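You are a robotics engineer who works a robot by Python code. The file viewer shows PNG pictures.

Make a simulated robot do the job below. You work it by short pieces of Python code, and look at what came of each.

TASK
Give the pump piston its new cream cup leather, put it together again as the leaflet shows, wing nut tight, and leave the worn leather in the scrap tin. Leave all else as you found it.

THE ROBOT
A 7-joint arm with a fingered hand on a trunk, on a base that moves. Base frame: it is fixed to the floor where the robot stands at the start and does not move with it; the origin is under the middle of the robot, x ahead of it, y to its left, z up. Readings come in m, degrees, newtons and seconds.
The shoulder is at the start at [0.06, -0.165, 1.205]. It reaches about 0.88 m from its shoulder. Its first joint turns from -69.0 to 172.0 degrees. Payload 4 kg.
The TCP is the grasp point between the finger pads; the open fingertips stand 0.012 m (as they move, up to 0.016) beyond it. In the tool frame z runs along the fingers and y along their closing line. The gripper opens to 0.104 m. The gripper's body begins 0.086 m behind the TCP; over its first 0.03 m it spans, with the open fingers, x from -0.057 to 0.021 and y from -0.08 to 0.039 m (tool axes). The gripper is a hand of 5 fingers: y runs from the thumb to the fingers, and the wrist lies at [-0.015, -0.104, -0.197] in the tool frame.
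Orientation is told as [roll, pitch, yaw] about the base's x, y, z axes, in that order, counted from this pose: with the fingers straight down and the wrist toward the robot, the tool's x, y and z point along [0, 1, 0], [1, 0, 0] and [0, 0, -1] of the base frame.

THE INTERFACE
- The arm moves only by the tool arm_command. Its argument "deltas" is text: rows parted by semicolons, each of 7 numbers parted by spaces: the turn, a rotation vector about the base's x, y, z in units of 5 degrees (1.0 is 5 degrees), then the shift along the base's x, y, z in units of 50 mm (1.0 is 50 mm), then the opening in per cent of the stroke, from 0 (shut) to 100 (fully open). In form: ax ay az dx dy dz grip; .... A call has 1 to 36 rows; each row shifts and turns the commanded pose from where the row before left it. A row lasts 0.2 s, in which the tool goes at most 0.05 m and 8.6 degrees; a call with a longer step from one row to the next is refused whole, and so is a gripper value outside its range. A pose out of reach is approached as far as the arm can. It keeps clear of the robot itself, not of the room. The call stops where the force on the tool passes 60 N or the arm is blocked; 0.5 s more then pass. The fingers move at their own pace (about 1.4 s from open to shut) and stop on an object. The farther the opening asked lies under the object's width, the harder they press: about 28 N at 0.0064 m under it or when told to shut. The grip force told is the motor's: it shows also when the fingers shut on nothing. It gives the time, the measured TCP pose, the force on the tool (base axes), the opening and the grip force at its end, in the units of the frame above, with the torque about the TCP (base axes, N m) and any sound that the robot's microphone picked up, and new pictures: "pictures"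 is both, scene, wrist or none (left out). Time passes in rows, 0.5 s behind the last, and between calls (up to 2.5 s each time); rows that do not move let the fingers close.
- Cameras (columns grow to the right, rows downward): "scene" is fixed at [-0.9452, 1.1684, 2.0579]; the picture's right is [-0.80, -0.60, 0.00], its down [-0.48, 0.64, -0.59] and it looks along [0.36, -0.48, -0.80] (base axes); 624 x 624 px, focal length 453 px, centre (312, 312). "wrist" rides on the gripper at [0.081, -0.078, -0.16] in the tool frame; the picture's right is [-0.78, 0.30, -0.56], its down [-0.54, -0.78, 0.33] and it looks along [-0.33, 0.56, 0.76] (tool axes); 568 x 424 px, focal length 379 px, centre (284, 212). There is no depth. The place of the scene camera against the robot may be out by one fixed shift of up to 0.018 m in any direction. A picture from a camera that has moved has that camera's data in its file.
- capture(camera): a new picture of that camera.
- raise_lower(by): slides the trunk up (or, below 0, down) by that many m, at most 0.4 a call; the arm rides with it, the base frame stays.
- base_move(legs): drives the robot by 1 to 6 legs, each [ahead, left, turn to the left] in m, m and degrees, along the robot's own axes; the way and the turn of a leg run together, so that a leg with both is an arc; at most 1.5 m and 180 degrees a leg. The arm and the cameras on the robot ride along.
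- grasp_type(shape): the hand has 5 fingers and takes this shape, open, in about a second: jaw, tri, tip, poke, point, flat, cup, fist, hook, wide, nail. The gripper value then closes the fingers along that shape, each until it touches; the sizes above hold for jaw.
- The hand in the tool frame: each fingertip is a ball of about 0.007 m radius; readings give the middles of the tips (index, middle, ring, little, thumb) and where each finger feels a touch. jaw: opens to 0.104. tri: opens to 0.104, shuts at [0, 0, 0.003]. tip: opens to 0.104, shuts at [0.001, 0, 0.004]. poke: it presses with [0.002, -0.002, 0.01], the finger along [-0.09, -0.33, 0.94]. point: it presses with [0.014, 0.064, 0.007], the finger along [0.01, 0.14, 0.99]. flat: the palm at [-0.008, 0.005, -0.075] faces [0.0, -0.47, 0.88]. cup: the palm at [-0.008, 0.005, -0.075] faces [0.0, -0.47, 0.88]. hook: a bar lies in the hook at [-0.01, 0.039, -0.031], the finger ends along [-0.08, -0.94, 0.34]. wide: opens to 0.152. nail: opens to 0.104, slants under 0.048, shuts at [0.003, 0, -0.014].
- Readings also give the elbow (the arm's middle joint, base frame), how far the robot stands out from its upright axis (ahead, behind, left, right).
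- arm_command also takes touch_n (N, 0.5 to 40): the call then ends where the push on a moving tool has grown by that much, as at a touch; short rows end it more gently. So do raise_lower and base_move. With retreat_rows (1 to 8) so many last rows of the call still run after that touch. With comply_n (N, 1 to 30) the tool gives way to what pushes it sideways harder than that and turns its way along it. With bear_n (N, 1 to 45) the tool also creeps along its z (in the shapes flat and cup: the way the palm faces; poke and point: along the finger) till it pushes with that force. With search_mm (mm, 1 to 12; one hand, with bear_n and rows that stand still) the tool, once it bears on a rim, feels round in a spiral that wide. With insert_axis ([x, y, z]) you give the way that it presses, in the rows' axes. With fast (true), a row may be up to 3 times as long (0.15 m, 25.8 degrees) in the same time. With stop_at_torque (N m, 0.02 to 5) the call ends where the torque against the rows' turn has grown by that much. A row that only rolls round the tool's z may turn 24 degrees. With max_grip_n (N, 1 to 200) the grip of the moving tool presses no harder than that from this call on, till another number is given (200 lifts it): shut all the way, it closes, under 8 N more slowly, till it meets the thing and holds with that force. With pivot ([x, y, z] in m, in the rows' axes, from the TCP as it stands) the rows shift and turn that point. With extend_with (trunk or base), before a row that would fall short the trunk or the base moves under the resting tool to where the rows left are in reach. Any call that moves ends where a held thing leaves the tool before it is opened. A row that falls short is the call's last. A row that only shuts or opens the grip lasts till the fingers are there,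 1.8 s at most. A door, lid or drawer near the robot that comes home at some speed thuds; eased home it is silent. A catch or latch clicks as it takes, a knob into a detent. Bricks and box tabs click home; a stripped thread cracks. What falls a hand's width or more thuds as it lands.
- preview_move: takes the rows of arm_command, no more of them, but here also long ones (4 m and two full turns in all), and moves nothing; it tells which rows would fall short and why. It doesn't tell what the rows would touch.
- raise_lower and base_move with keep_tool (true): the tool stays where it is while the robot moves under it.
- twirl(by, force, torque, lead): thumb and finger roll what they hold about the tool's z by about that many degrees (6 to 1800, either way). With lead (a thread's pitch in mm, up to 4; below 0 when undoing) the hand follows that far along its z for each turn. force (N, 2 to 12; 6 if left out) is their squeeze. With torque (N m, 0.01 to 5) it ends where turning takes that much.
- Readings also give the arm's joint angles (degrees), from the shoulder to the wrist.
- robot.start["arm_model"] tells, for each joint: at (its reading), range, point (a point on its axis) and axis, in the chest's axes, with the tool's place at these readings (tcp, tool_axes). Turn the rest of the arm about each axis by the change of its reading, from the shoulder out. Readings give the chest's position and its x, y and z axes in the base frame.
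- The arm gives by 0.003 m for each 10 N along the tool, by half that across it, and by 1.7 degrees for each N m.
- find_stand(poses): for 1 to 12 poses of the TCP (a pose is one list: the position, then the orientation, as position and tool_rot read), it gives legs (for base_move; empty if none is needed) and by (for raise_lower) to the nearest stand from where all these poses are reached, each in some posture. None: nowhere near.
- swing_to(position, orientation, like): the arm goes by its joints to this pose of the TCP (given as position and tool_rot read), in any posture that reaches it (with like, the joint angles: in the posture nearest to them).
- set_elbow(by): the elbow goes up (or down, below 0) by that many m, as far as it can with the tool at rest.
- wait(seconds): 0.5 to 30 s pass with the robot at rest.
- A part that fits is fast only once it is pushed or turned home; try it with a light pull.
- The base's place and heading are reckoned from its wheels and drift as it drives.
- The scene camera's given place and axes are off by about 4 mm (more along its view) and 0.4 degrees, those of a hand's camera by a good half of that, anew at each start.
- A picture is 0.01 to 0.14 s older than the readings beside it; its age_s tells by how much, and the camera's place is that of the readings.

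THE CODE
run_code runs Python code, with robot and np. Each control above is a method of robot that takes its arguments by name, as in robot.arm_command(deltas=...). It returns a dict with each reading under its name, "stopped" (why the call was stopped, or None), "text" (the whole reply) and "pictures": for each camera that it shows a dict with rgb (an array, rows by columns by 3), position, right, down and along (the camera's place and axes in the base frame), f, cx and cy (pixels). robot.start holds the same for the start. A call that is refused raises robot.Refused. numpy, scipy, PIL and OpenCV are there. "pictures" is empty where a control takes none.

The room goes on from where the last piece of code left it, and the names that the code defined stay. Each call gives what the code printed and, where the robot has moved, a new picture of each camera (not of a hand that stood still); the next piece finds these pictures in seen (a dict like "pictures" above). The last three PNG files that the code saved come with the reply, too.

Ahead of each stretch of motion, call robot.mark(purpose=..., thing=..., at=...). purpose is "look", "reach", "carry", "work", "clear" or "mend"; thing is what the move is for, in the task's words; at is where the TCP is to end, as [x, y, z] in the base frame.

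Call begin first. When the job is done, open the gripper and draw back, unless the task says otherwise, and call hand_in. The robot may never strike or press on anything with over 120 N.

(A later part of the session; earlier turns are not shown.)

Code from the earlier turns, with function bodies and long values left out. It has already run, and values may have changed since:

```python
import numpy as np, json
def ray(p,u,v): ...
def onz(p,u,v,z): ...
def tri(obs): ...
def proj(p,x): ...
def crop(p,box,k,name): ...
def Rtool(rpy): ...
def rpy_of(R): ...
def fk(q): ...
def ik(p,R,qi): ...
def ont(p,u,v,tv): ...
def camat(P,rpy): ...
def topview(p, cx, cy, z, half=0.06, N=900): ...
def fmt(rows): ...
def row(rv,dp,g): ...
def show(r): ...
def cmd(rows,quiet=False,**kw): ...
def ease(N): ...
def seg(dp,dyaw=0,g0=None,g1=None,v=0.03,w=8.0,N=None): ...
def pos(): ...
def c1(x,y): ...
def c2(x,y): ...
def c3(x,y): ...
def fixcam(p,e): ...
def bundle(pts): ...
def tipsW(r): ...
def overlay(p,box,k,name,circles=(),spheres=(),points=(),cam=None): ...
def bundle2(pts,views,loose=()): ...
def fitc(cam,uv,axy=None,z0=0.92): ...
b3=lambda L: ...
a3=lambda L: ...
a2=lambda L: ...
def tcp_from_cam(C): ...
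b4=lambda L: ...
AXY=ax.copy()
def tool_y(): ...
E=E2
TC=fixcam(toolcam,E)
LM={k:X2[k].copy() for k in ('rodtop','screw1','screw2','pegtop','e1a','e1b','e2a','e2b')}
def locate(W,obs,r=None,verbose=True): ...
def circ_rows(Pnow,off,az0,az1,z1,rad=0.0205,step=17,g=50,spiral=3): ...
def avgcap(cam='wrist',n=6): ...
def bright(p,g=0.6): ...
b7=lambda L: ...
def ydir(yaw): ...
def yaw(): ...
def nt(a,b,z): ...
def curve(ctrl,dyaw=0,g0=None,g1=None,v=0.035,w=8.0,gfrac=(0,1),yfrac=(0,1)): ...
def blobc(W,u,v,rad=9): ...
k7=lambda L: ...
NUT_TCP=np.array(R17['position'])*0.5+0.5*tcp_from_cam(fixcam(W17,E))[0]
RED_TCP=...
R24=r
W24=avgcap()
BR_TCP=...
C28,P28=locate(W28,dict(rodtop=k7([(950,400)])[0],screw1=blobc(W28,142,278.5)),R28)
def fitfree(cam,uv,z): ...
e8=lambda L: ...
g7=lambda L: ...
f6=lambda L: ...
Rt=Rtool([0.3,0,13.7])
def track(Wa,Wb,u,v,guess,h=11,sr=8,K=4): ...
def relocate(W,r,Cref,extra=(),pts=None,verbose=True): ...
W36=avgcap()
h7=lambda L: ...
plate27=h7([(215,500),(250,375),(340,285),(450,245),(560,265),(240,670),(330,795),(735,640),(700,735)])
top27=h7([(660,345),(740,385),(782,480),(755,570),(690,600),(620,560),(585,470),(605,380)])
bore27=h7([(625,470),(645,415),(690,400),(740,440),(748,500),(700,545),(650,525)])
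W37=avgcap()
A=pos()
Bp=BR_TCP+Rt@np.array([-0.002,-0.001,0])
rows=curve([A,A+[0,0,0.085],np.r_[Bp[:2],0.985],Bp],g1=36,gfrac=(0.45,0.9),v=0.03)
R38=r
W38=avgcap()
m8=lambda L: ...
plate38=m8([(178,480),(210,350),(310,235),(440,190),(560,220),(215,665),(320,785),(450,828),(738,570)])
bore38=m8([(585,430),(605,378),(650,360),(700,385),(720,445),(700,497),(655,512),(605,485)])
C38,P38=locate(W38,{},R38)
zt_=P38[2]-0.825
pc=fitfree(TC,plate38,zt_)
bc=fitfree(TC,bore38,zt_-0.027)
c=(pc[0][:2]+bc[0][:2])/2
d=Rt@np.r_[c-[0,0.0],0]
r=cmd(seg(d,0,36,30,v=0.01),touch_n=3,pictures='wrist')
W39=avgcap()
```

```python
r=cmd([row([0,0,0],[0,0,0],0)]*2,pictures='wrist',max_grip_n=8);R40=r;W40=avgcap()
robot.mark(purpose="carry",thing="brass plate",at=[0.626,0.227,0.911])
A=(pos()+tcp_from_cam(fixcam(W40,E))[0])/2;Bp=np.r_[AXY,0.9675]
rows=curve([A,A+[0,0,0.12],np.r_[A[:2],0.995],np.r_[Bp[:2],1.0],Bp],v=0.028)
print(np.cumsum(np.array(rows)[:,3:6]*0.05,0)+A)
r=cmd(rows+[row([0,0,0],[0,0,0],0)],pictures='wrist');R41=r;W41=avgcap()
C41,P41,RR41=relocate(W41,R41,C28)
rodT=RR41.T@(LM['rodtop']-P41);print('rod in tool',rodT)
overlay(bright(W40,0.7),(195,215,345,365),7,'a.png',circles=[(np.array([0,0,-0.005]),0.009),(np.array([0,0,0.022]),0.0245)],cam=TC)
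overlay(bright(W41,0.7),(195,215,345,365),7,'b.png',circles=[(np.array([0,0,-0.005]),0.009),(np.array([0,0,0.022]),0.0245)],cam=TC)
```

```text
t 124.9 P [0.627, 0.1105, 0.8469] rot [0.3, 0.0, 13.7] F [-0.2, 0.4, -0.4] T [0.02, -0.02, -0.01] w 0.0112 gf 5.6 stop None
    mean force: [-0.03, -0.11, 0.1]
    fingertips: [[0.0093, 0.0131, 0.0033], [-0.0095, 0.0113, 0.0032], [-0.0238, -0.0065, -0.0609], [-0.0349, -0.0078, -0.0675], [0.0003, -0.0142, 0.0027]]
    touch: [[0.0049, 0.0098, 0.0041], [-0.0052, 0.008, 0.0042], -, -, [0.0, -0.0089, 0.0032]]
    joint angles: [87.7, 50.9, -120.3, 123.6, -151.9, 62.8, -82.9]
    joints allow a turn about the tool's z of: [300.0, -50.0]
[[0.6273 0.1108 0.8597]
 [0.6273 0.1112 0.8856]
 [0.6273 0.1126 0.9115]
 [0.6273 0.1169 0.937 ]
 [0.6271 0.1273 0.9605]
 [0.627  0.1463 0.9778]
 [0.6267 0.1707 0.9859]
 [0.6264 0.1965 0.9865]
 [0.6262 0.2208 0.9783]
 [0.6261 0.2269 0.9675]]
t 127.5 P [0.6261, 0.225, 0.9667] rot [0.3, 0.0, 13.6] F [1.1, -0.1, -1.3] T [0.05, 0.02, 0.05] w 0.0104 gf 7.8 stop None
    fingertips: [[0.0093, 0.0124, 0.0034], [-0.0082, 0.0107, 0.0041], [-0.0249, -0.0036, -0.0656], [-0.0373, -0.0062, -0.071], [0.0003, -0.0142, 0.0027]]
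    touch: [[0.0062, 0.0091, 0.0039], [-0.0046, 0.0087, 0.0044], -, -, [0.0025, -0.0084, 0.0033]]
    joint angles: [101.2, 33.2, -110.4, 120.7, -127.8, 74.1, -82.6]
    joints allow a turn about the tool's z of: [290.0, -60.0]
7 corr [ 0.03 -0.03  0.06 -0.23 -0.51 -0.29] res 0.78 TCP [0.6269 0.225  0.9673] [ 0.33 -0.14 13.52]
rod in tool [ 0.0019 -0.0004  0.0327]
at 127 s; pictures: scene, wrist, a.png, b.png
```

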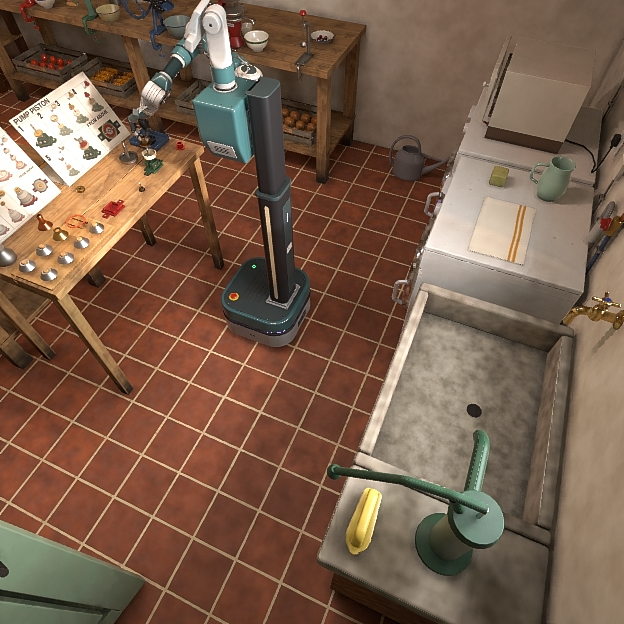

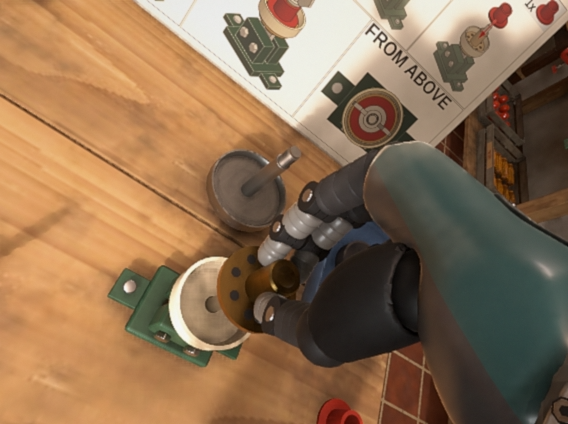

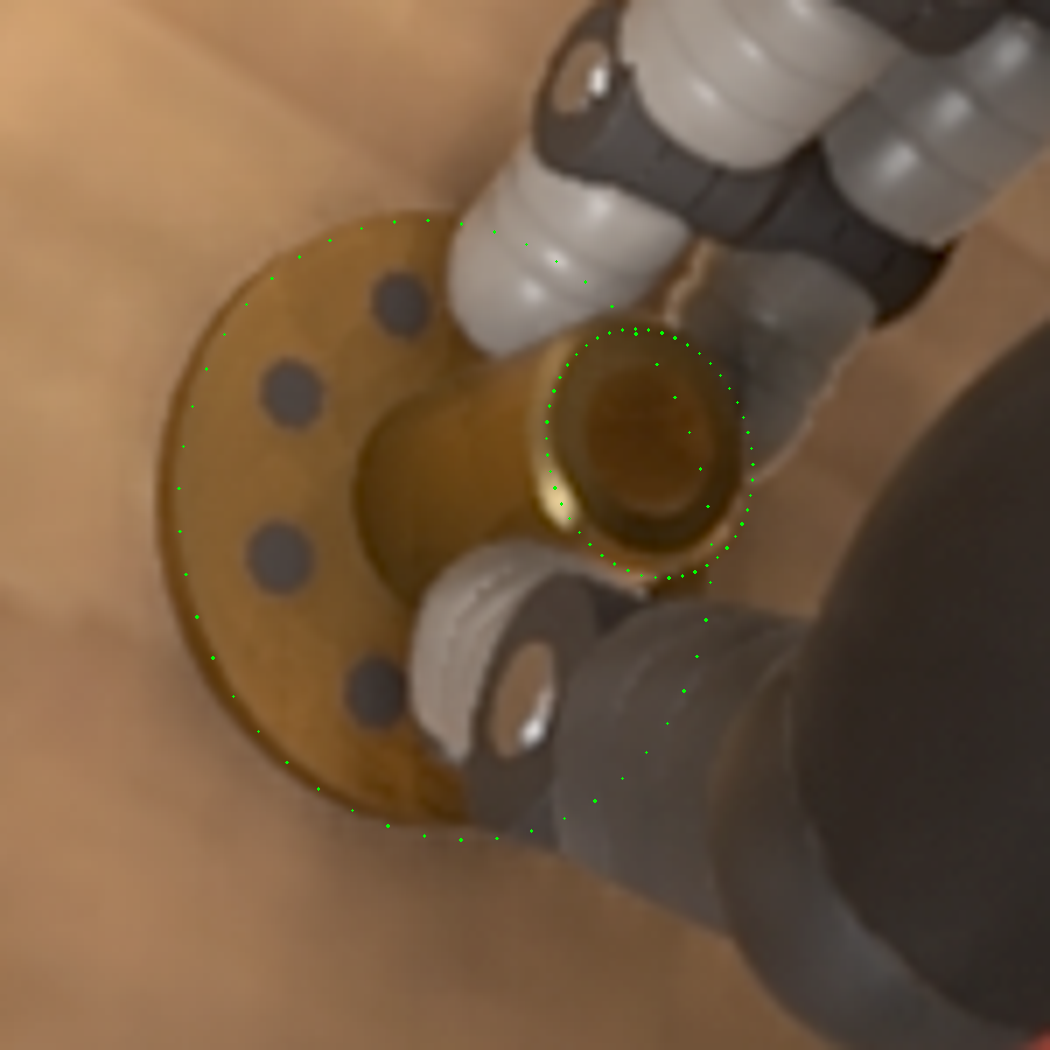

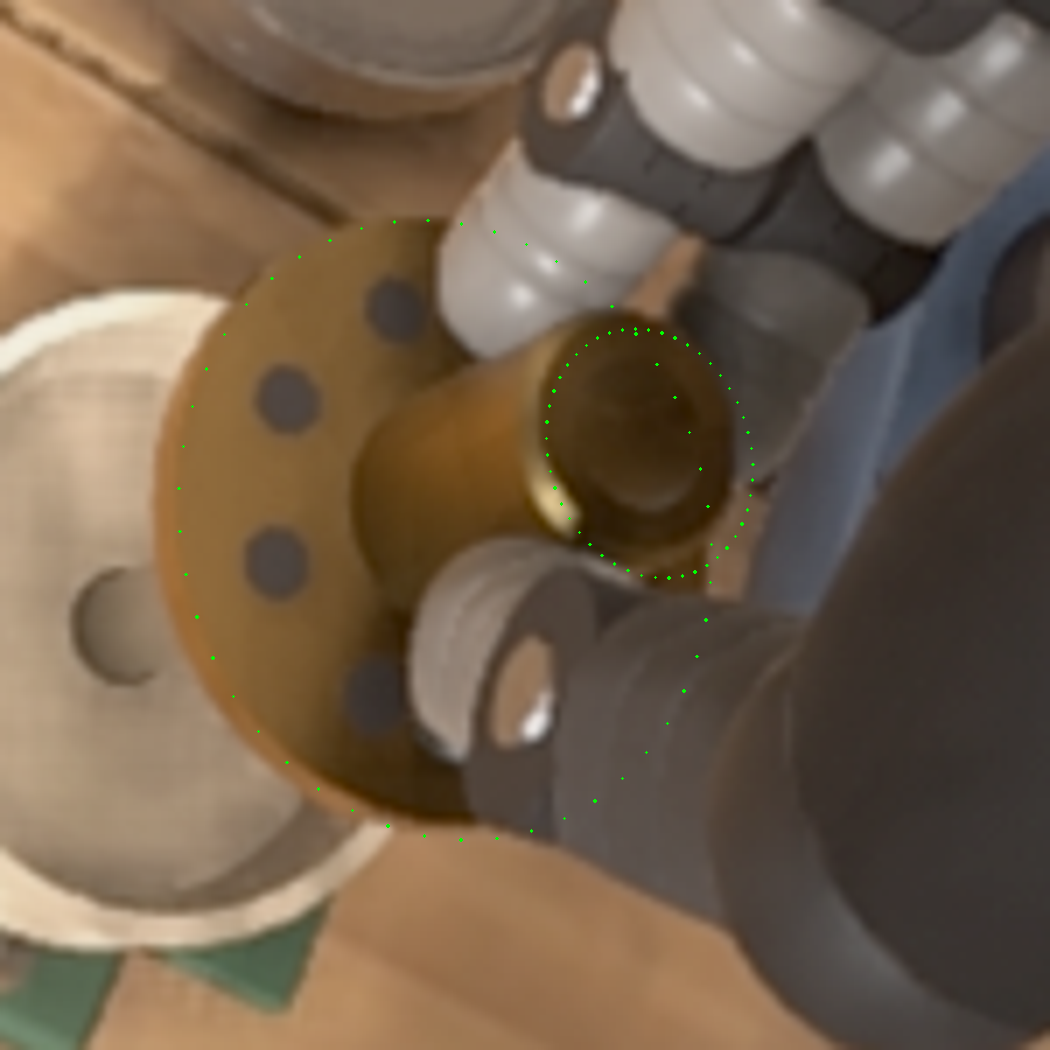

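```python
plate41=h7([(171,490),(200,365),(290,255),(400,215),(207,660),(300,778),(440,822)])
holes41=h7([(288,400),(277,563),(397,312),(377,695)])
holes24=h7([(320,422),(314,587),(420,328),(413,718)])
for z in (0.0215,):
    print(fitfree(TC,plate41,z),fitfree(TC,holes41,z))
print('top',fitfree(TC,h7([(620,312),(700,350),(735,450),(710,535),(645,555),(570,510),(543,430),(565,345)]),-0.006))
# reference: the plate while it sat on the rod
C24,P24,RR24=relocate(W24,R24,C28)
print('on rod: rod in tool',RR24.T@(LM['rodtop']-P24),'holes',fitfree(TC,holes24,P24[2]-0.8892),P24[2]-0.8892)
print('shift of holes px',np.array(holes41)-np.array(holes24))
```

```text
(array([ 0.0015, -0.0002,  0.024 ]), np.float64(0.0004)) (array([0.0014, 0.0001, 0.0161]), np.float64(0.0))
top (array([0.0018, 0.0003, 0.0086]), np.float64(0.0004))
8 corr [ 0.03  0.05  0.03 -0.35 -0.51 -0.42] res 0.54 TCP [0.6246 0.2286 0.9125] [ 0.22 -0.15 13.66]
on rod: rod in tool [-0.0019  0.0011 -0.0221] holes (array([-0.0031,  0.0012,  0.0169]), np.float64(0.0)) 0.023261424426051835
shift of holes px [[-4.5714 -3.1429]
 [-5.2857 -3.4286]
 [-3.2857 -2.2857]
 [-5.1429 -3.2857]]
at 127 s; pictures: none, as the robot has not moved
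```

```python
d=RR41@np.array([0.0003,-0.0008,0]);d[2]=-0.0045
r=cmd(seg(d,0,N=3),touch_n=2,pictures='wrist');R42=r;W42=avgcap()
C42,P42,RR42=relocate(W42,R42,C28)
rodT=RR42.T@(LM['rodtop']-P42);print('rod in tool',rodT)
e=rodT[:2]-[0.0016,0.0004];print('err',e)
if np.linalg.norm(e)<0.002:
    d=RR42@np.r_[e*0.8,0];d[2]=-0.001
    rows=[row([0,0,0],d,0)]+[row([0,0,0],[0,0,-0.002],0)]*5+[row([0,0,0],[0,0,-0.005],0)]*7+[row([0,0,0],[0,0,-0.002],0)]*6
    r=cmd(rows,touch_n=3,pictures='wrist');R43=r;W43=avgcap()
    crop(bright(W43,0.8),(185,195,355,375),6,'a.png')
```

```text
t 128.6 P [0.6259, 0.2259, 0.963] rot [0.3, 0.0, 13.7] F [0.1, 0.0, -0.3] T [0.02, 0.05, 0.02] w 0.0118 gf 8.0 stop None
    fingertips: [[0.0102, 0.0134, 0.0037], [-0.0087, 0.0112, 0.0028], [-0.0249, -0.0036, -0.0656], [-0.0373, -0.0062, -0.071], [0.0007, -0.0137, 0.0023]]
    touch: [[0.007, 0.0096, 0.0035], [-0.0046, 0.0072, 0.0028], -, -, [0.0023, -0.0083, 0.0027]]
    joint angles: [100.7, 32.9, -110.6, 120.6, -128.4, 74.0, -82.2]
    joints allow a turn about the tool's z of: [290.0, -60.0]
7 corr [-0.   -0.04  0.07 -0.5   0.14  0.05] res 0.59 TCP [0.6264 0.2261 0.9629] [ 0.41 -0.11 13.59]
rod in tool [ 0.0007 -0.0001  0.0283]
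err [-0.0009 -0.0005]
t 132.7 P [0.624, 0.2257, 0.9105] rot [0.3, 0.0, 13.7] F [0.4, -0.3, -1.1] T [0.02, -0.03, 0.01] w 0.0126 gf 8.6 stop stopped in row 18: the force on the tool changed by as much as was asked; the commanded pose now lies on the row's line, as far along as the tool got
    fingertips: [[0.0088, 0.0121, 0.0045], [-0.0088, 0.0109, 0.0036], [-0.0249, -0.0036, -0.0656], [-0.0373, -0.0062, -0.071], [-0.0004, -0.014, 0.0024]]
    touch: [[0.0058, 0.0082, 0.0042], [-0.0043, 0.0083, 0.0037], -, -, [0.0013, -0.0091, 0.0025]]
    joint angles: [94.7, 31.7, -113.7, 118.7, -136.2, 72.3, -78.9]
    joints allow a turn about the tool's z of: [290.0, -50.0]
    stopped in row 18: the force on the tool changed by as much as was asked; the commanded pose now lies on the row's line, as far along as the tool got
at 133 s; pictures: scene, wrist, a.png
```

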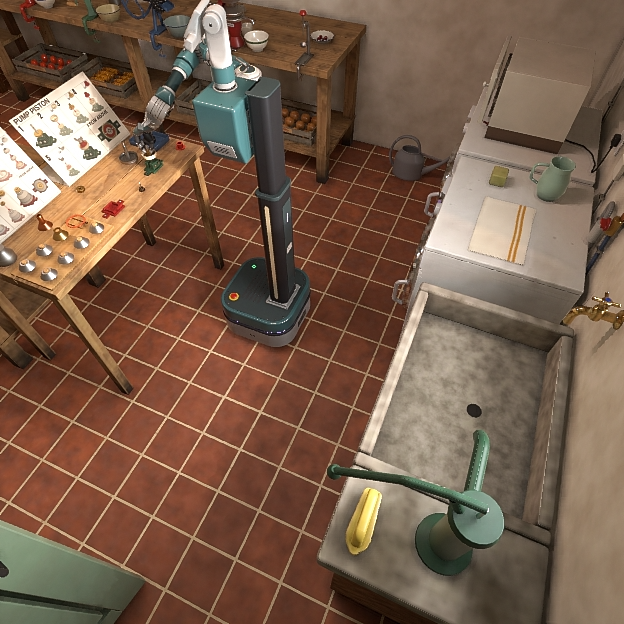

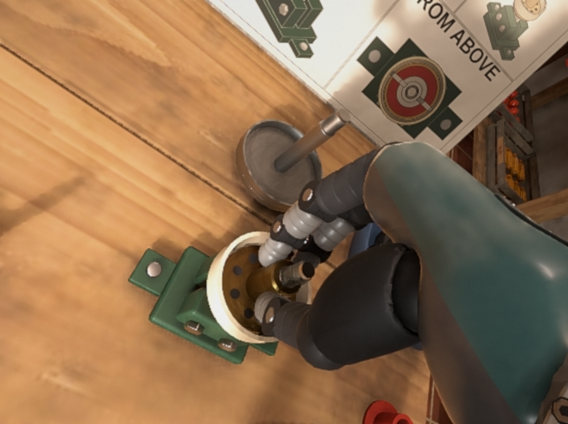

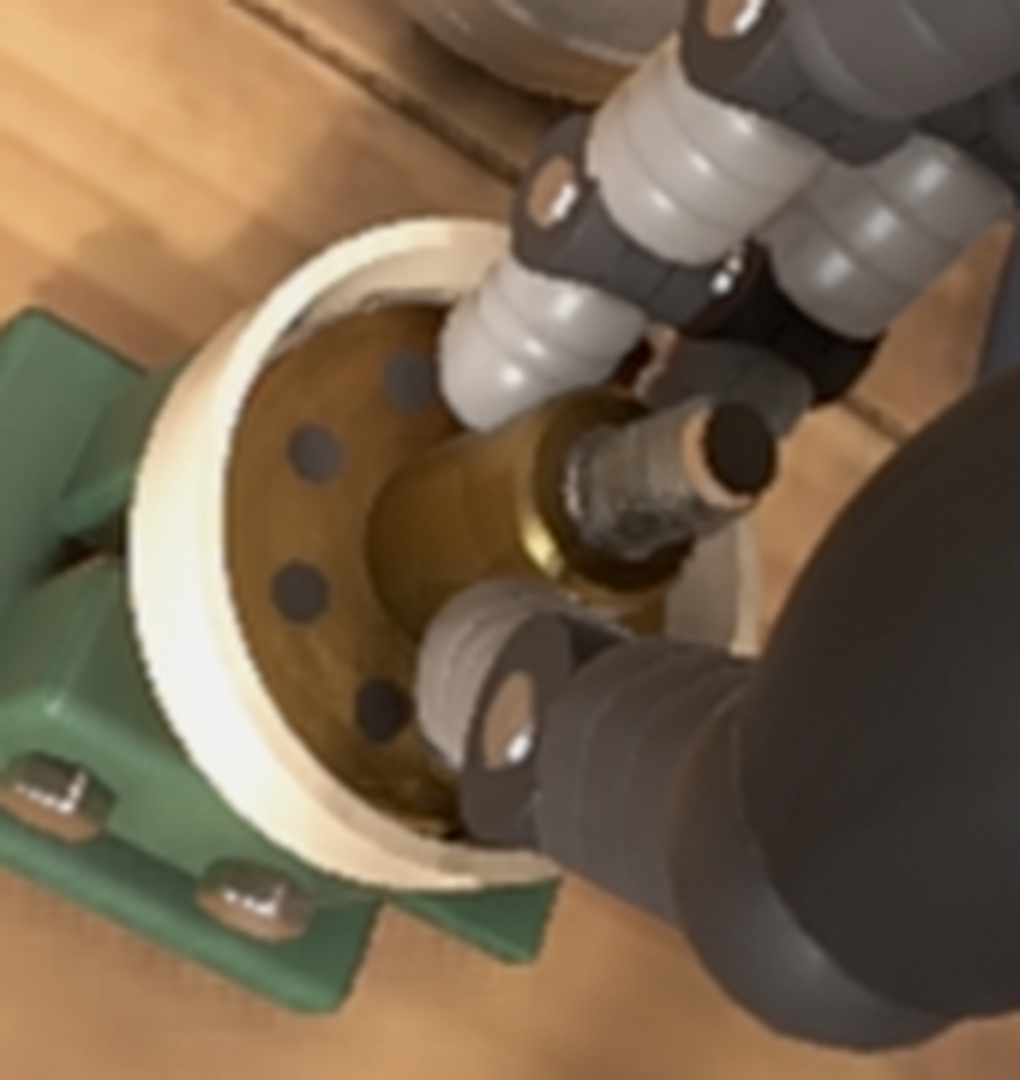

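```python
fl22=h7([(210,490),(240,370),(320,270),(430,228),(530,258),(240,630),(340,750),(600,750),(675,640)])
bore22=h7([(490,440),(520,350),(585,317),(670,360),(715,470),(690,560),(620,587),(530,540)])
print(fitfree(TC,fl22,0.0185),fitfree(TC,bore22,-0.0025))
robot.mark(purpose="clear",thing="brass plate",at=list(pos()+[0,0,0.04]))
r=cmd([row([0,0,0],[0,0,0],28)],pictures='wrist',quiet=True);R44=r;W44=avgcap()
robot.mark(purpose="reach",thing="red valve",at=list(RED_TCP))
A=pos();Bp=RED_TCP.copy();Bp[2]=0.872
rows=curve([A,A+[0,0,0.085],np.r_[Bp[:2],0.985],Bp],g1=42,gfrac=(0.15,0.6),v=0.035)
print(np.c_[np.cumsum(np.array(rows)[:,3:6]*0.05,0)+A,np.array(rows)[:,6]])
r=cmd(rows+[row([0,0,0],[0,0,0],42)],pictures='wrist');R45=r;W45=avgcap()
crop(bright(W44,0.8),(185,195,355,375),6,'a.png')
crop(bright(W45,0.7),(180,235,320,375),8,'b.png')
```

```text
(array([ 0.0017, -0.0003,  0.0219]), np.float64(0.0005)) (array([ 0.0022, -0.0006,  0.0098]), np.float64(0.0004))
[[ 0.6248  0.2248  0.9268 28.    ]
 [ 0.6269  0.2053  0.9525 29.1667]
 [ 0.6303  0.1752  0.9647 33.0556]
 [ 0.6339  0.1427  0.9662 36.9444]
 [ 0.6374  0.1109  0.9589 40.8333]
 [ 0.6406  0.0823  0.9432 42.    ]
 [ 0.6431  0.0604  0.919  42.    ]
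 [ 0.6443  0.0491  0.8884 42.    ]
 [ 0.6445  0.0477  0.872  42.    ]]
t 136.4 P [0.6445, 0.0466, 0.8729] rot [0.3, 0.0, 13.7] F [0.1, 0.1, -1.1] T [0.02, -0.01, -0.01] w 0.0436 gf 0.1 stop None
    fingertips: [[0.0077, 0.0275, 0.0036], [-0.0094, 0.0292, 0.0044], [-0.0245, -0.0067, -0.0555], [-0.0361, -0.008, -0.0614], [0.0004, -0.0296, 0.0027]]
    joint angles: [92.1, 63.7, -120.6, 125.0, -147.7, 56.1, -94.7]
    joints allow a turn about the tool's z of: [310.0, -40.0]
at 136 s; pictures: scene, wrist, a.png, b.png
```

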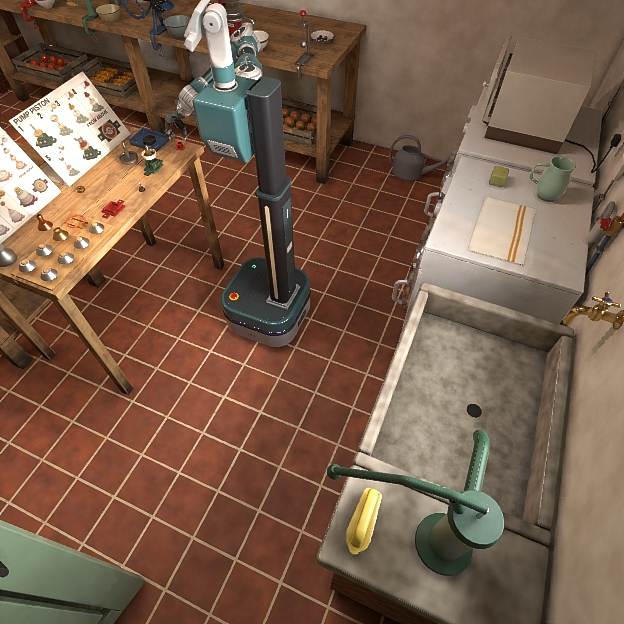

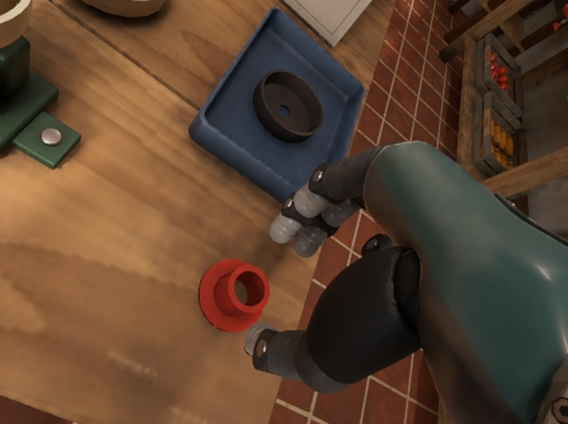

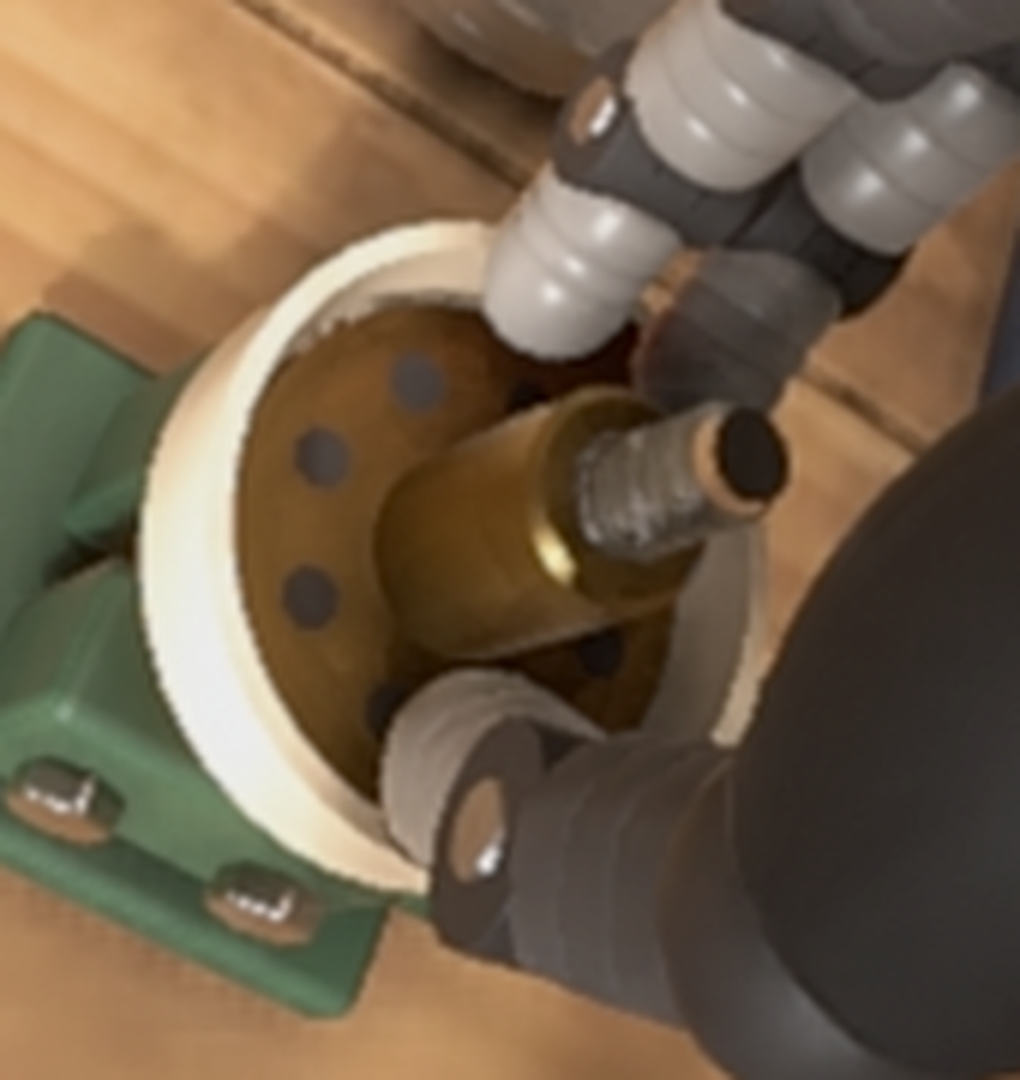

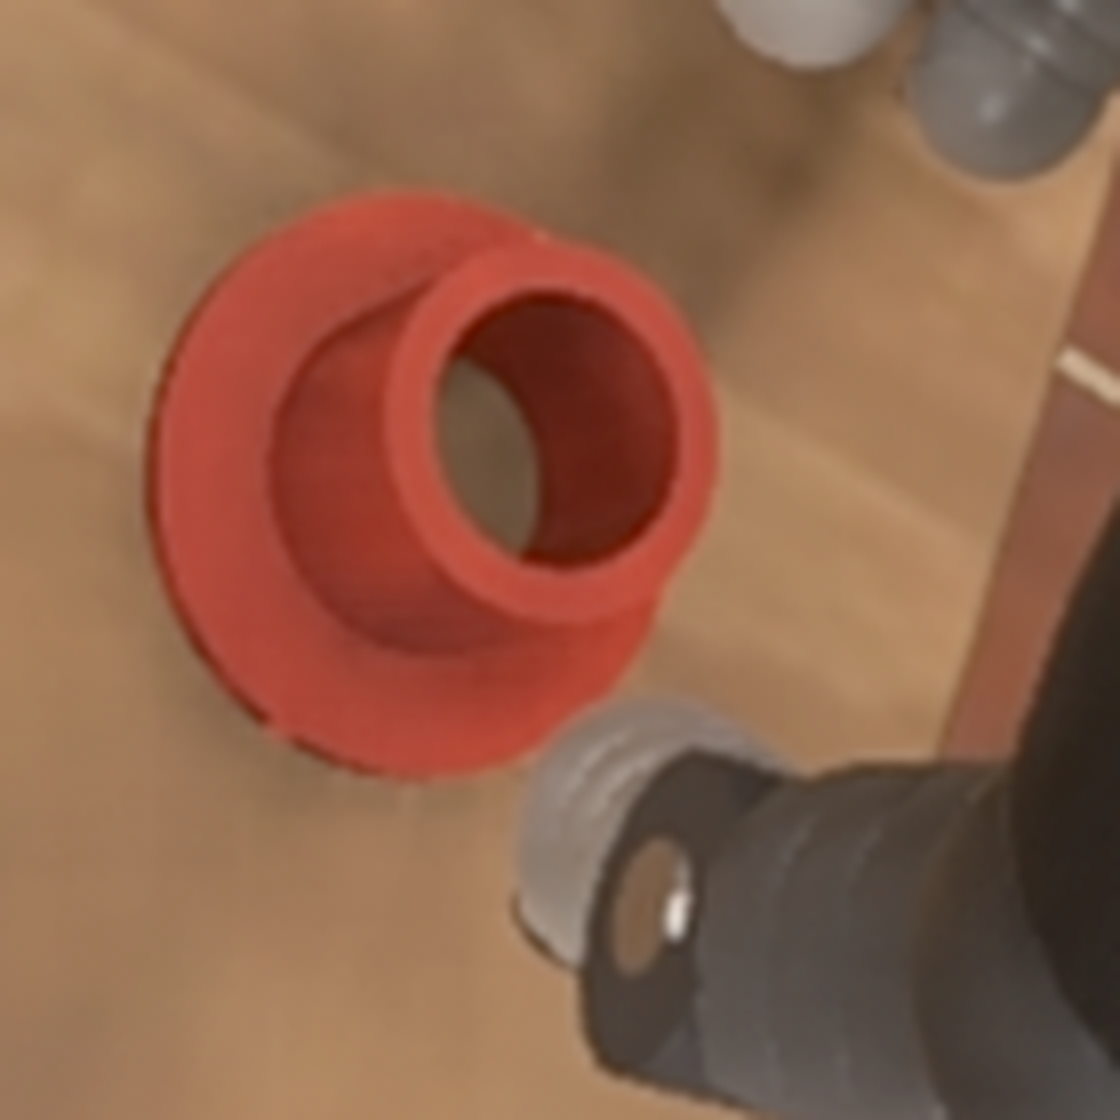

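```python
fl45=m8([(160,470),(195,330),(290,225),(410,188),(520,225),(205,630),(300,740),(420,778),(540,740),(650,620)])
bore45=m8([(433,420),(465,330),(550,290),(640,330),(680,440),(650,535),(565,572),(470,520)])
C45,P45=locate(W45,{},R45);zt_=P45[2]-0.8235
pc=fitfree(TC,fl45,zt_);bc=fitfree(TC,bore45,zt_-0.0205);print(zt_,pc,bc)
c=(pc[0][:2]+bc[0][:2])/2
d=Rt@np.r_[c-[0.0005,-0.0002],0];d[2]=0.8425-P45[2];print(d)
r=cmd(seg(d,0,42,38,v=0.01),touch_n=3,quiet=True)
r=cmd([row([0,0,0],[0,0,0],0)]*2,pictures='wrist',max_grip_n=8);R46=r;W46=avgcap()
overlay(bright(W46,0.7),(195,215,345,365),7,'a.png',circles=[(np.array([0,0,-0.0025]),0.0098),(np.array([0,0,0.0185]),0.022)],cam=TC)
```

```text
corr [0. 0. 0. 0. 0. 0.] res [] TCP [0.6455 0.0464 0.8731] [ 0.4 -0.1 13.7]
0.0495837133776863 (array([0.0032, 0.0002, 0.0219]), np.float64(0.0005)) (array([0.0032, 0.    , 0.01  ]), np.float64(0.0001))
[-0.0003  0.0027 -0.0306]
t 139.9 P [0.6439, 0.0491, 0.8428] rot [0.3, 0.0, 13.7] F [0.1, -0.7, -0.1] T [0.01, -0.02, 0.02] w 0.0216 gf 5.6 stop None
    mean force: [0.1, -0.11, 0.27]
    fingertips: [[0.0089, 0.0159, 0.0038], [-0.0079, 0.0145, 0.0029], [-0.0257, -0.0071, -0.0589], [-0.0367, -0.0088, -0.0647], [-0.0003, -0.0209, 0.0036]]
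    touch: [[0.0066, 0.0107, 0.0037], [-0.0052, 0.0096, 0.0039], -, -, [0.0011, -0.0154, 0.0029]]
    joint angles: [87.3, 61.6, -120.7, 122.1, -152.7, 54.6, -91.3]
    joints allow a turn about the tool's z of: [310.0, -40.0]
at 140 s; pictures: scene, wrist, a.png
```

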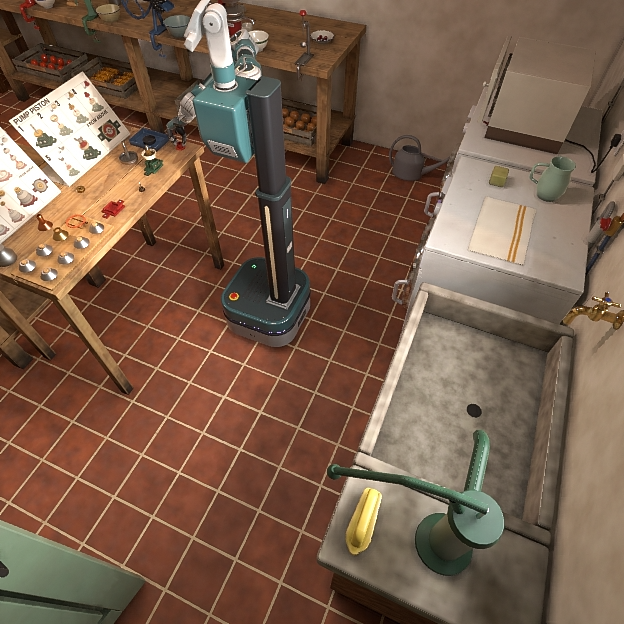

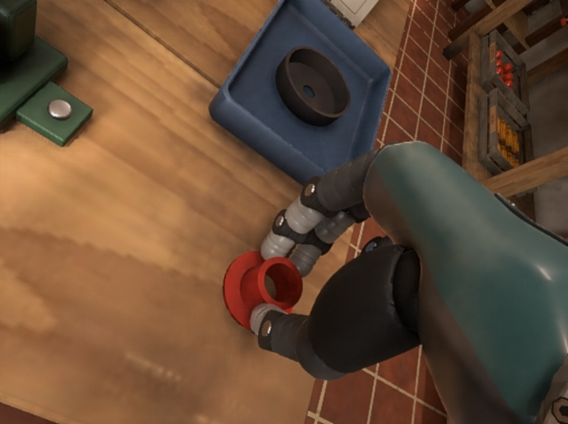

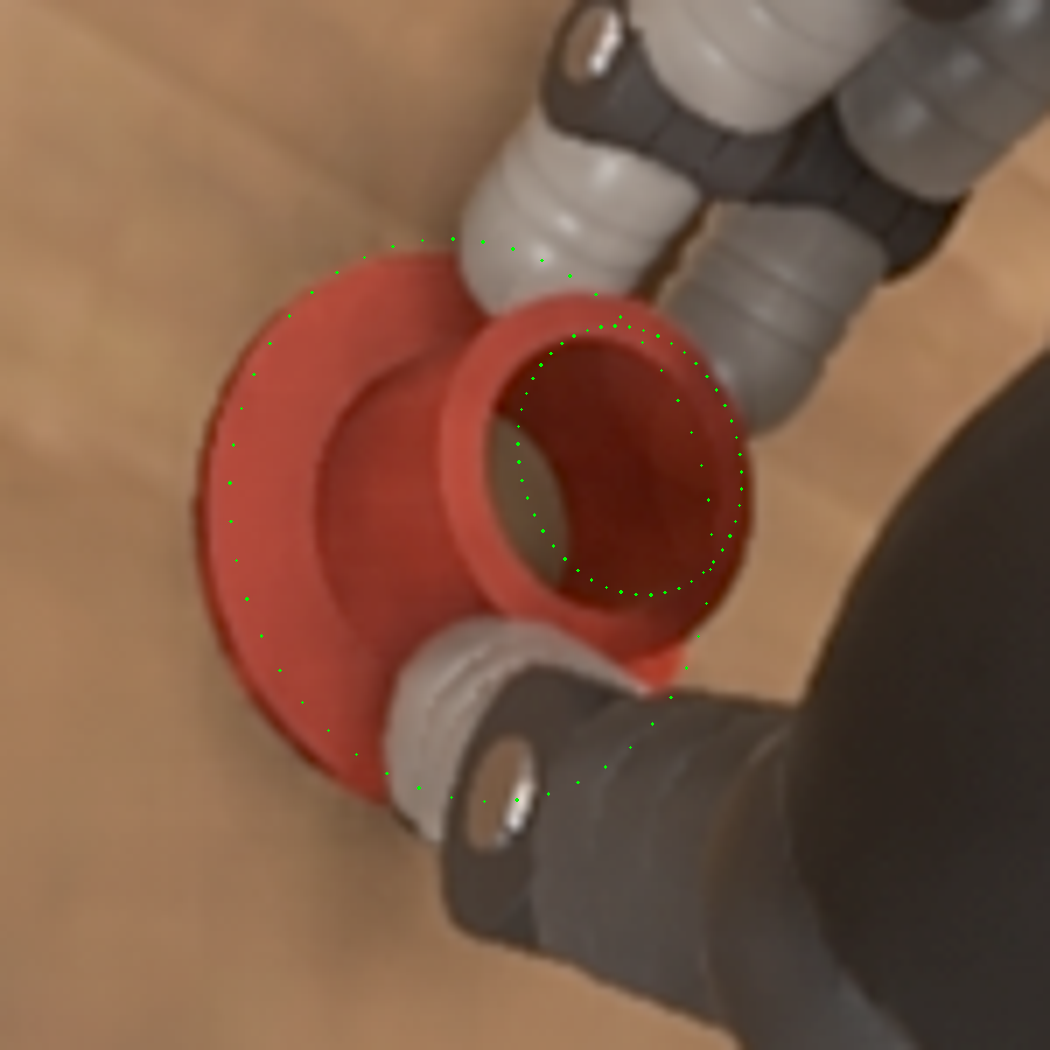

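```python
robot.mark(purpose="carry",thing="red valve",at=[0.627,0.2265,0.911])
A=(pos()+tcp_from_cam(fixcam(W46,E))[0])/2;o=Rt@np.array([0.001,-0.0018,0]);Bp=np.r_[AXY-o[:2],0.963]
rows=curve([A,A+[0,0,0.11],np.r_[A[:2],0.99],np.r_[Bp[:2],1.0],Bp],v=0.03)
print(np.cumsum(np.array(rows)[:,3:6]*0.05,0)+A)
r=cmd(rows+[row([0,0,0],[0,0,0],0)],pictures='wrist');R47=r;W47=avgcap()
C47,P47,RR47=relocate(W47,R47,C28)
rodT=RR47.T@(LM['rodtop']-P47);print('rod in tool',rodT)
overlay(bright(W47,0.7),(195,215,345,365),7,'a.png',circles=[(np.array([0.001,-0.0018,-0.0025]),0.0098),(np.array([0.001,-0.0018,0.0185]),0.022)],cam=TC)
```

```text
[[0.6439 0.0482 0.8568]
 [0.6439 0.049  0.8853]
 [0.6435 0.0528 0.9135]
 [0.6426 0.0632 0.9399]
 [0.6409 0.0825 0.9606]
 [0.6387 0.1076 0.9737]
 [0.6362 0.135  0.9808]
 [0.6337 0.1633 0.9836]
 [0.6312 0.1916 0.9822]
 [0.6288 0.2186 0.9742]
 [0.6281 0.2264 0.963 ]]
t 142.6 P [0.6277, 0.2268, 0.9646] rot [0.3, 0.0, 13.6] F [-0.5, 0.1, -0.4] T [-0.01, 0.0, 0.0] w 0.0203 gf 7.9 stop None
    fingertips: [[0.0087, 0.015, 0.0036], [-0.0088, 0.0147, 0.0034], [-0.0245, -0.0048, -0.0657], [-0.037, -0.006, -0.0704], [-0.0003, -0.0209, 0.0036]]
    touch: [[0.0068, 0.0107, 0.0032], [-0.0069, 0.0108, 0.0027], -, -, [0.0013, -0.0141, 0.0029]]
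    joint angles: [100.8, 32.8, -110.5, 120.2, -128.1, 73.9, -82.5]
    joints allow a turn about the tool's z of: [290.0, -60.0]
7 corr [-0.01 -0.    0.09 -0.02  0.07  0.5 ] res 0.49 TCP [0.6285 0.2268 0.9645] [ 0.43 -0.04 13.62]
rod in tool [ 0.0005 -0.0023  0.0299]
at 143 s; pictures: scene, wrist, a.png
```

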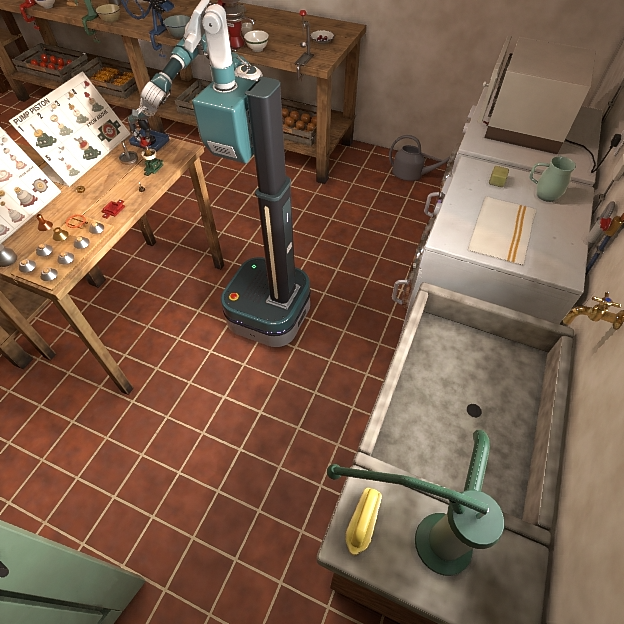

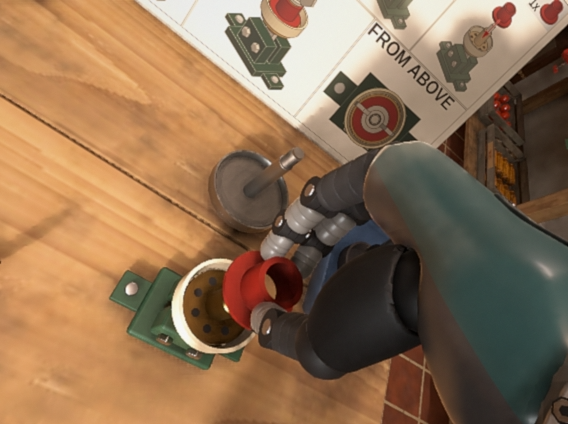

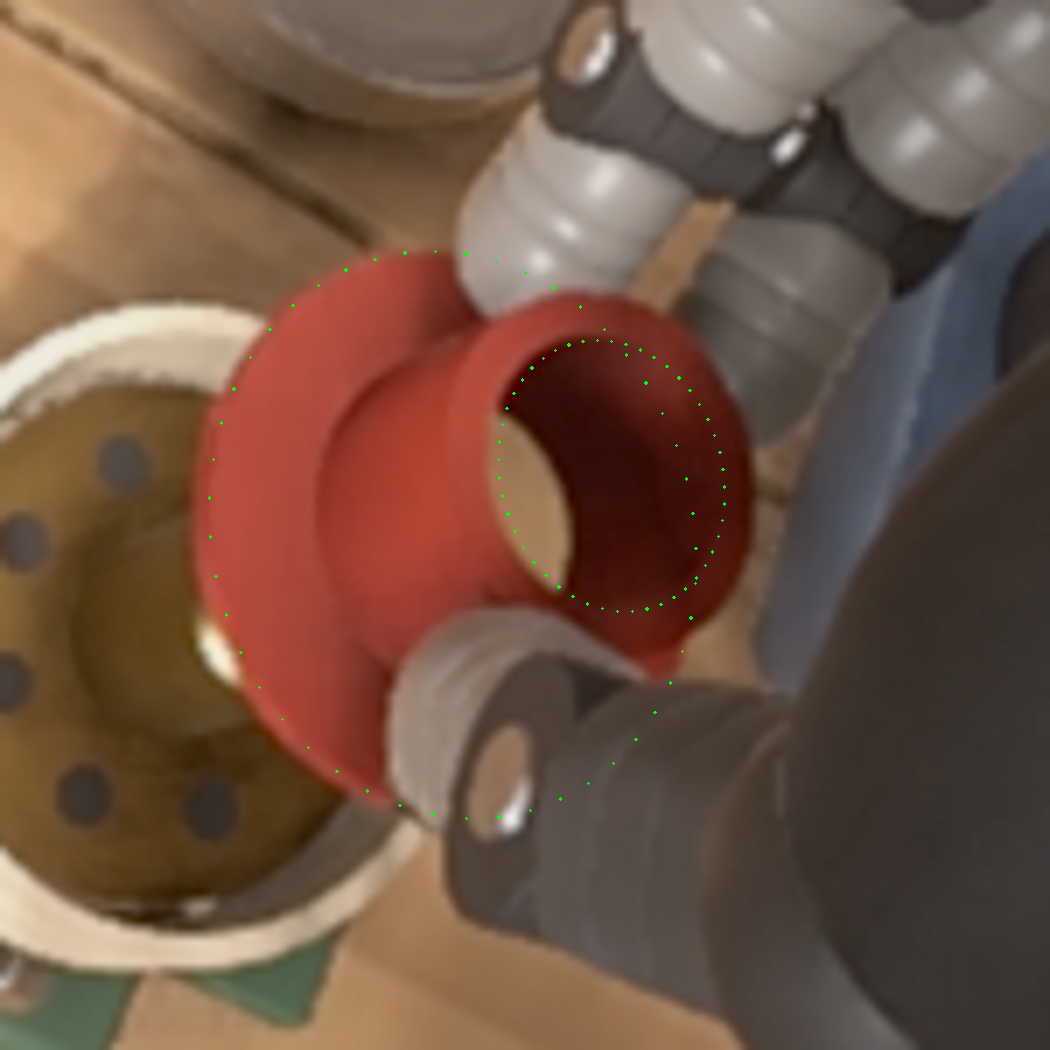

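```python
d=RR47@np.array([-0.0007,-0.0005,0]);d[2]=-0.004
rows=[row([0,0,0],d,0)]+[row([0,0,0],[0,0,-0.005],0)]*3+[row([0,0,0],[0,0,-0.0025],0)]*5+[row([0,0,0],[0,0,-0.005],0)]*3+[row([0,0,0],[0,0,-0.002],0)]*6
r=cmd(rows,touch_n=3,pictures='wrist');R48=r;W48=avgcap()
crop(bright(W48,0.8),(195,215,345,365),7,'a.png')
```

```text
t 146.5 P [0.6291, 0.2262, 0.9124] rot [0.3, 0.0, 13.7] F [-1.3, 0.4, -0.2] T [-0.02, -0.02, 0.03] w 0.0205 gf 7.9 stop stopped in row 17: the force on the tool changed by as much as was asked; the commanded pose now lies on the row's line, as far along as the tool got
    fingertips: [[0.0087, 0.015, 0.0036], [-0.0088, 0.0142, 0.0029], [-0.0245, -0.0048, -0.0657], [-0.037, -0.006, -0.0704], [-0.0003, -0.0209, 0.0036]]
    touch: [[0.0057, 0.0109, 0.004], [-0.0078, 0.009, 0.0033], -, -, [0.0005, -0.015, 0.003]]
    joint angles: [94.7, 31.8, -113.6, 118.0, -135.9, 71.8, -79.6]
    joints allow a turn about the tool's z of: [290.0, -50.0]
    stopped in row 17: the force on the tool changed by as much as was asked; the commanded pose now lies on the row's line, as far along as the tool got
at 146 s; pictures: scene, wrist, a.png
```

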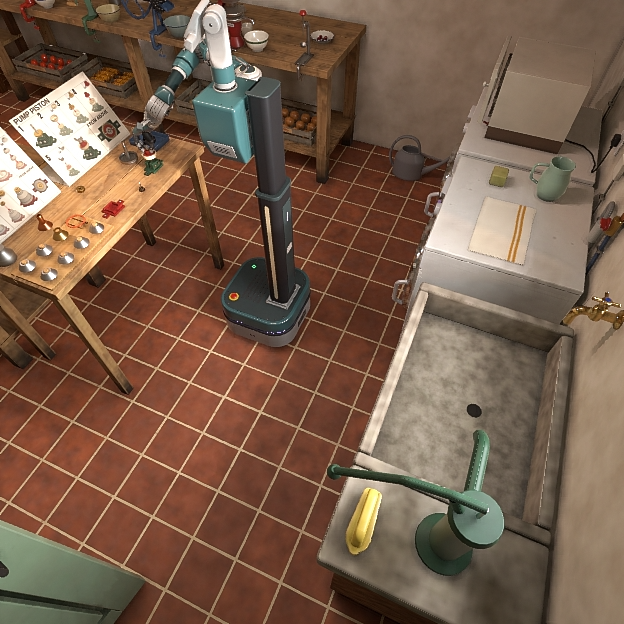

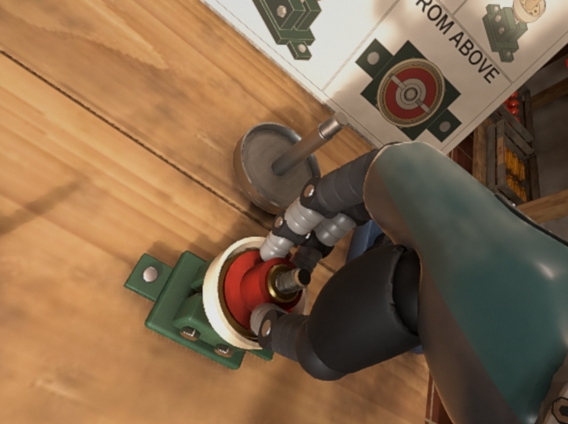

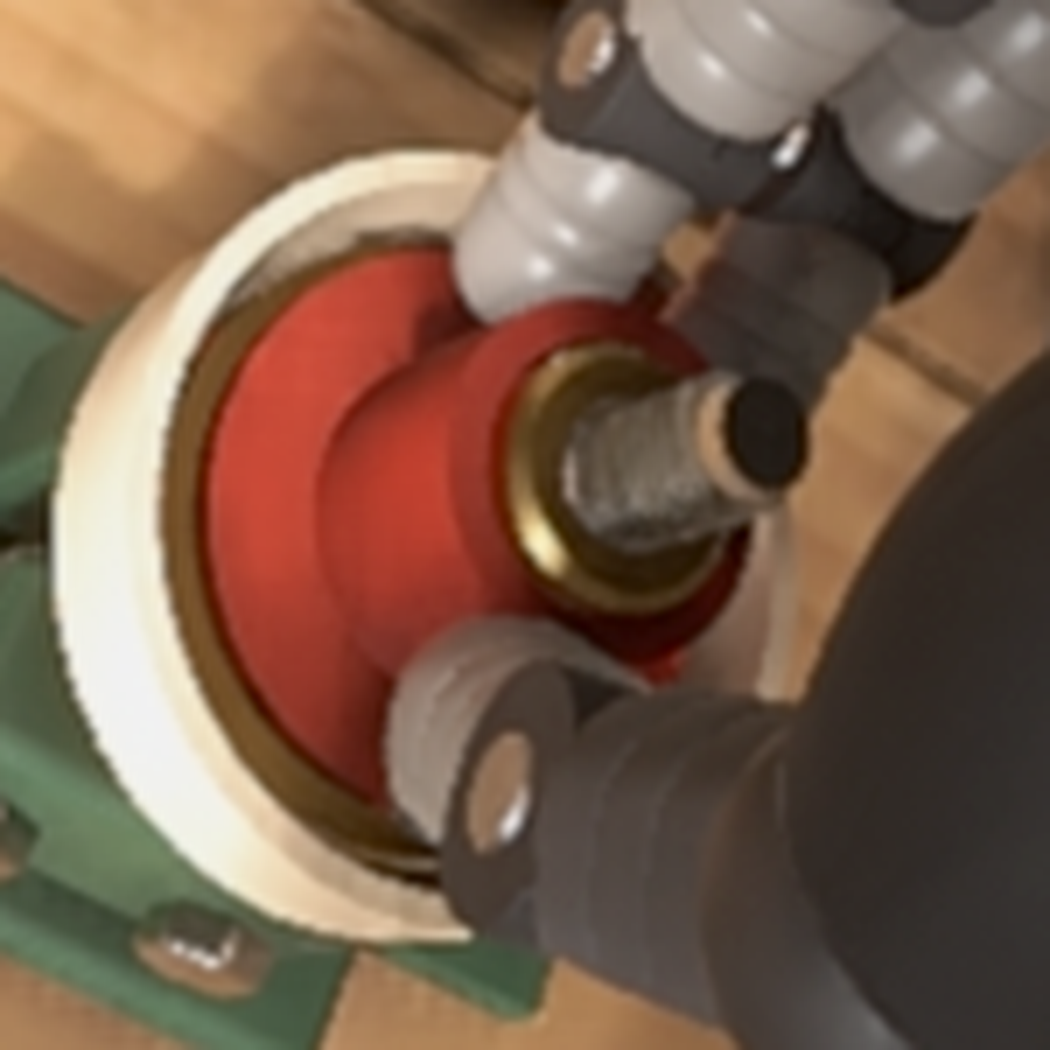

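```python
bore17=h7([(560,455),(575,405),(615,388),(665,412),(688,470),(670,520),(630,537),(580,510)])
nc=fitfree(TC,bore17,0.0005);print(nc)
pk=onz(TC,*h7([(443,310)])[0],-0.0135);pk2=onz(TC,*h7([(885,500)])[0],-0.0135);print(pk,pk2,np.degrees(np.arctan2(*(pk-pk2)[[1,0]])))
robot.mark(purpose="clear",thing="red valve",at=list(pos()+[0,0,0.04]))
r=cmd([row([0,0,0],[0,0,0],36)],pictures='wrist',quiet=True);R49=r;W49=avgcap()
robot.mark(purpose="reach",thing="wing nut",at=list(NUT_TCP))
A=pos();Bp=NUT_TCP.copy();Bp[2]=0.868
rows=curve([A,A+[0,0,0.09],np.r_[Bp[:2],0.985],Bp],dyaw=52-yaw(),g1=38,v=0.035,yfrac=(0.15,0.95))
print(np.c_[np.cumsum(np.array(rows)[:,3:6]*0.05,0)+A,np.array(rows)[:,6]])
r=cmd(rows+[row([0,0,0],[0,0,0],38)],pictures='wrist');R50=r;W50=avgcap()
crop(bright(W49,0.8),(195,215,345,365),7,'a.png')
crop(bright(W50,0.7),(195,245,305,345),10,'b.png')
```

```text
(array([-0.001 ,  0.001 ,  0.0056]), np.float64(0.0001))
[ 0.0227 -0.0036 -0.0135] [-0.0147  0.0021 -0.0135] -8.589041240173447
[[ 0.6283  0.2275  0.9277 36.125 ]
 [ 0.6206  0.2401  0.9541 36.375 ]
 [ 0.6065  0.2633  0.9679 36.625 ]
 [ 0.5906  0.2894  0.9682 36.875 ]
 [ 0.5756  0.314   0.9579 37.125 ]
 [ 0.5631  0.3345  0.9388 37.375 ]
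 [ 0.5545  0.3486  0.913  37.625 ]
 [ 0.5504  0.3554  0.8833 37.875 ]
 [ 0.5499  0.3561  0.868  38.    ]]
t 150.8 P [0.5486, 0.3548, 0.8657] rot [0.0, 0.1, 52.2] F [0.1, 0.4, 0.3] T [0.01, -0.01, 0.01] w 0.0388 gf 0.1 stop None
    fingertips: [[0.0091, 0.0253, 0.0038], [-0.0096, 0.0273, 0.0043], [-0.0249, -0.0071, -0.0549], [-0.0364, -0.0082, -0.0615], [0.0001, -0.0274, 0.003]]
    joint angles: [89.2, 15.8, -114.9, 109.6, -139.7, 52.4, -101.3]
    joints allow a turn about the tool's z of: [320.0, -30.0]
at 151 s; pictures: scene, wrist, a.png, b.png
```

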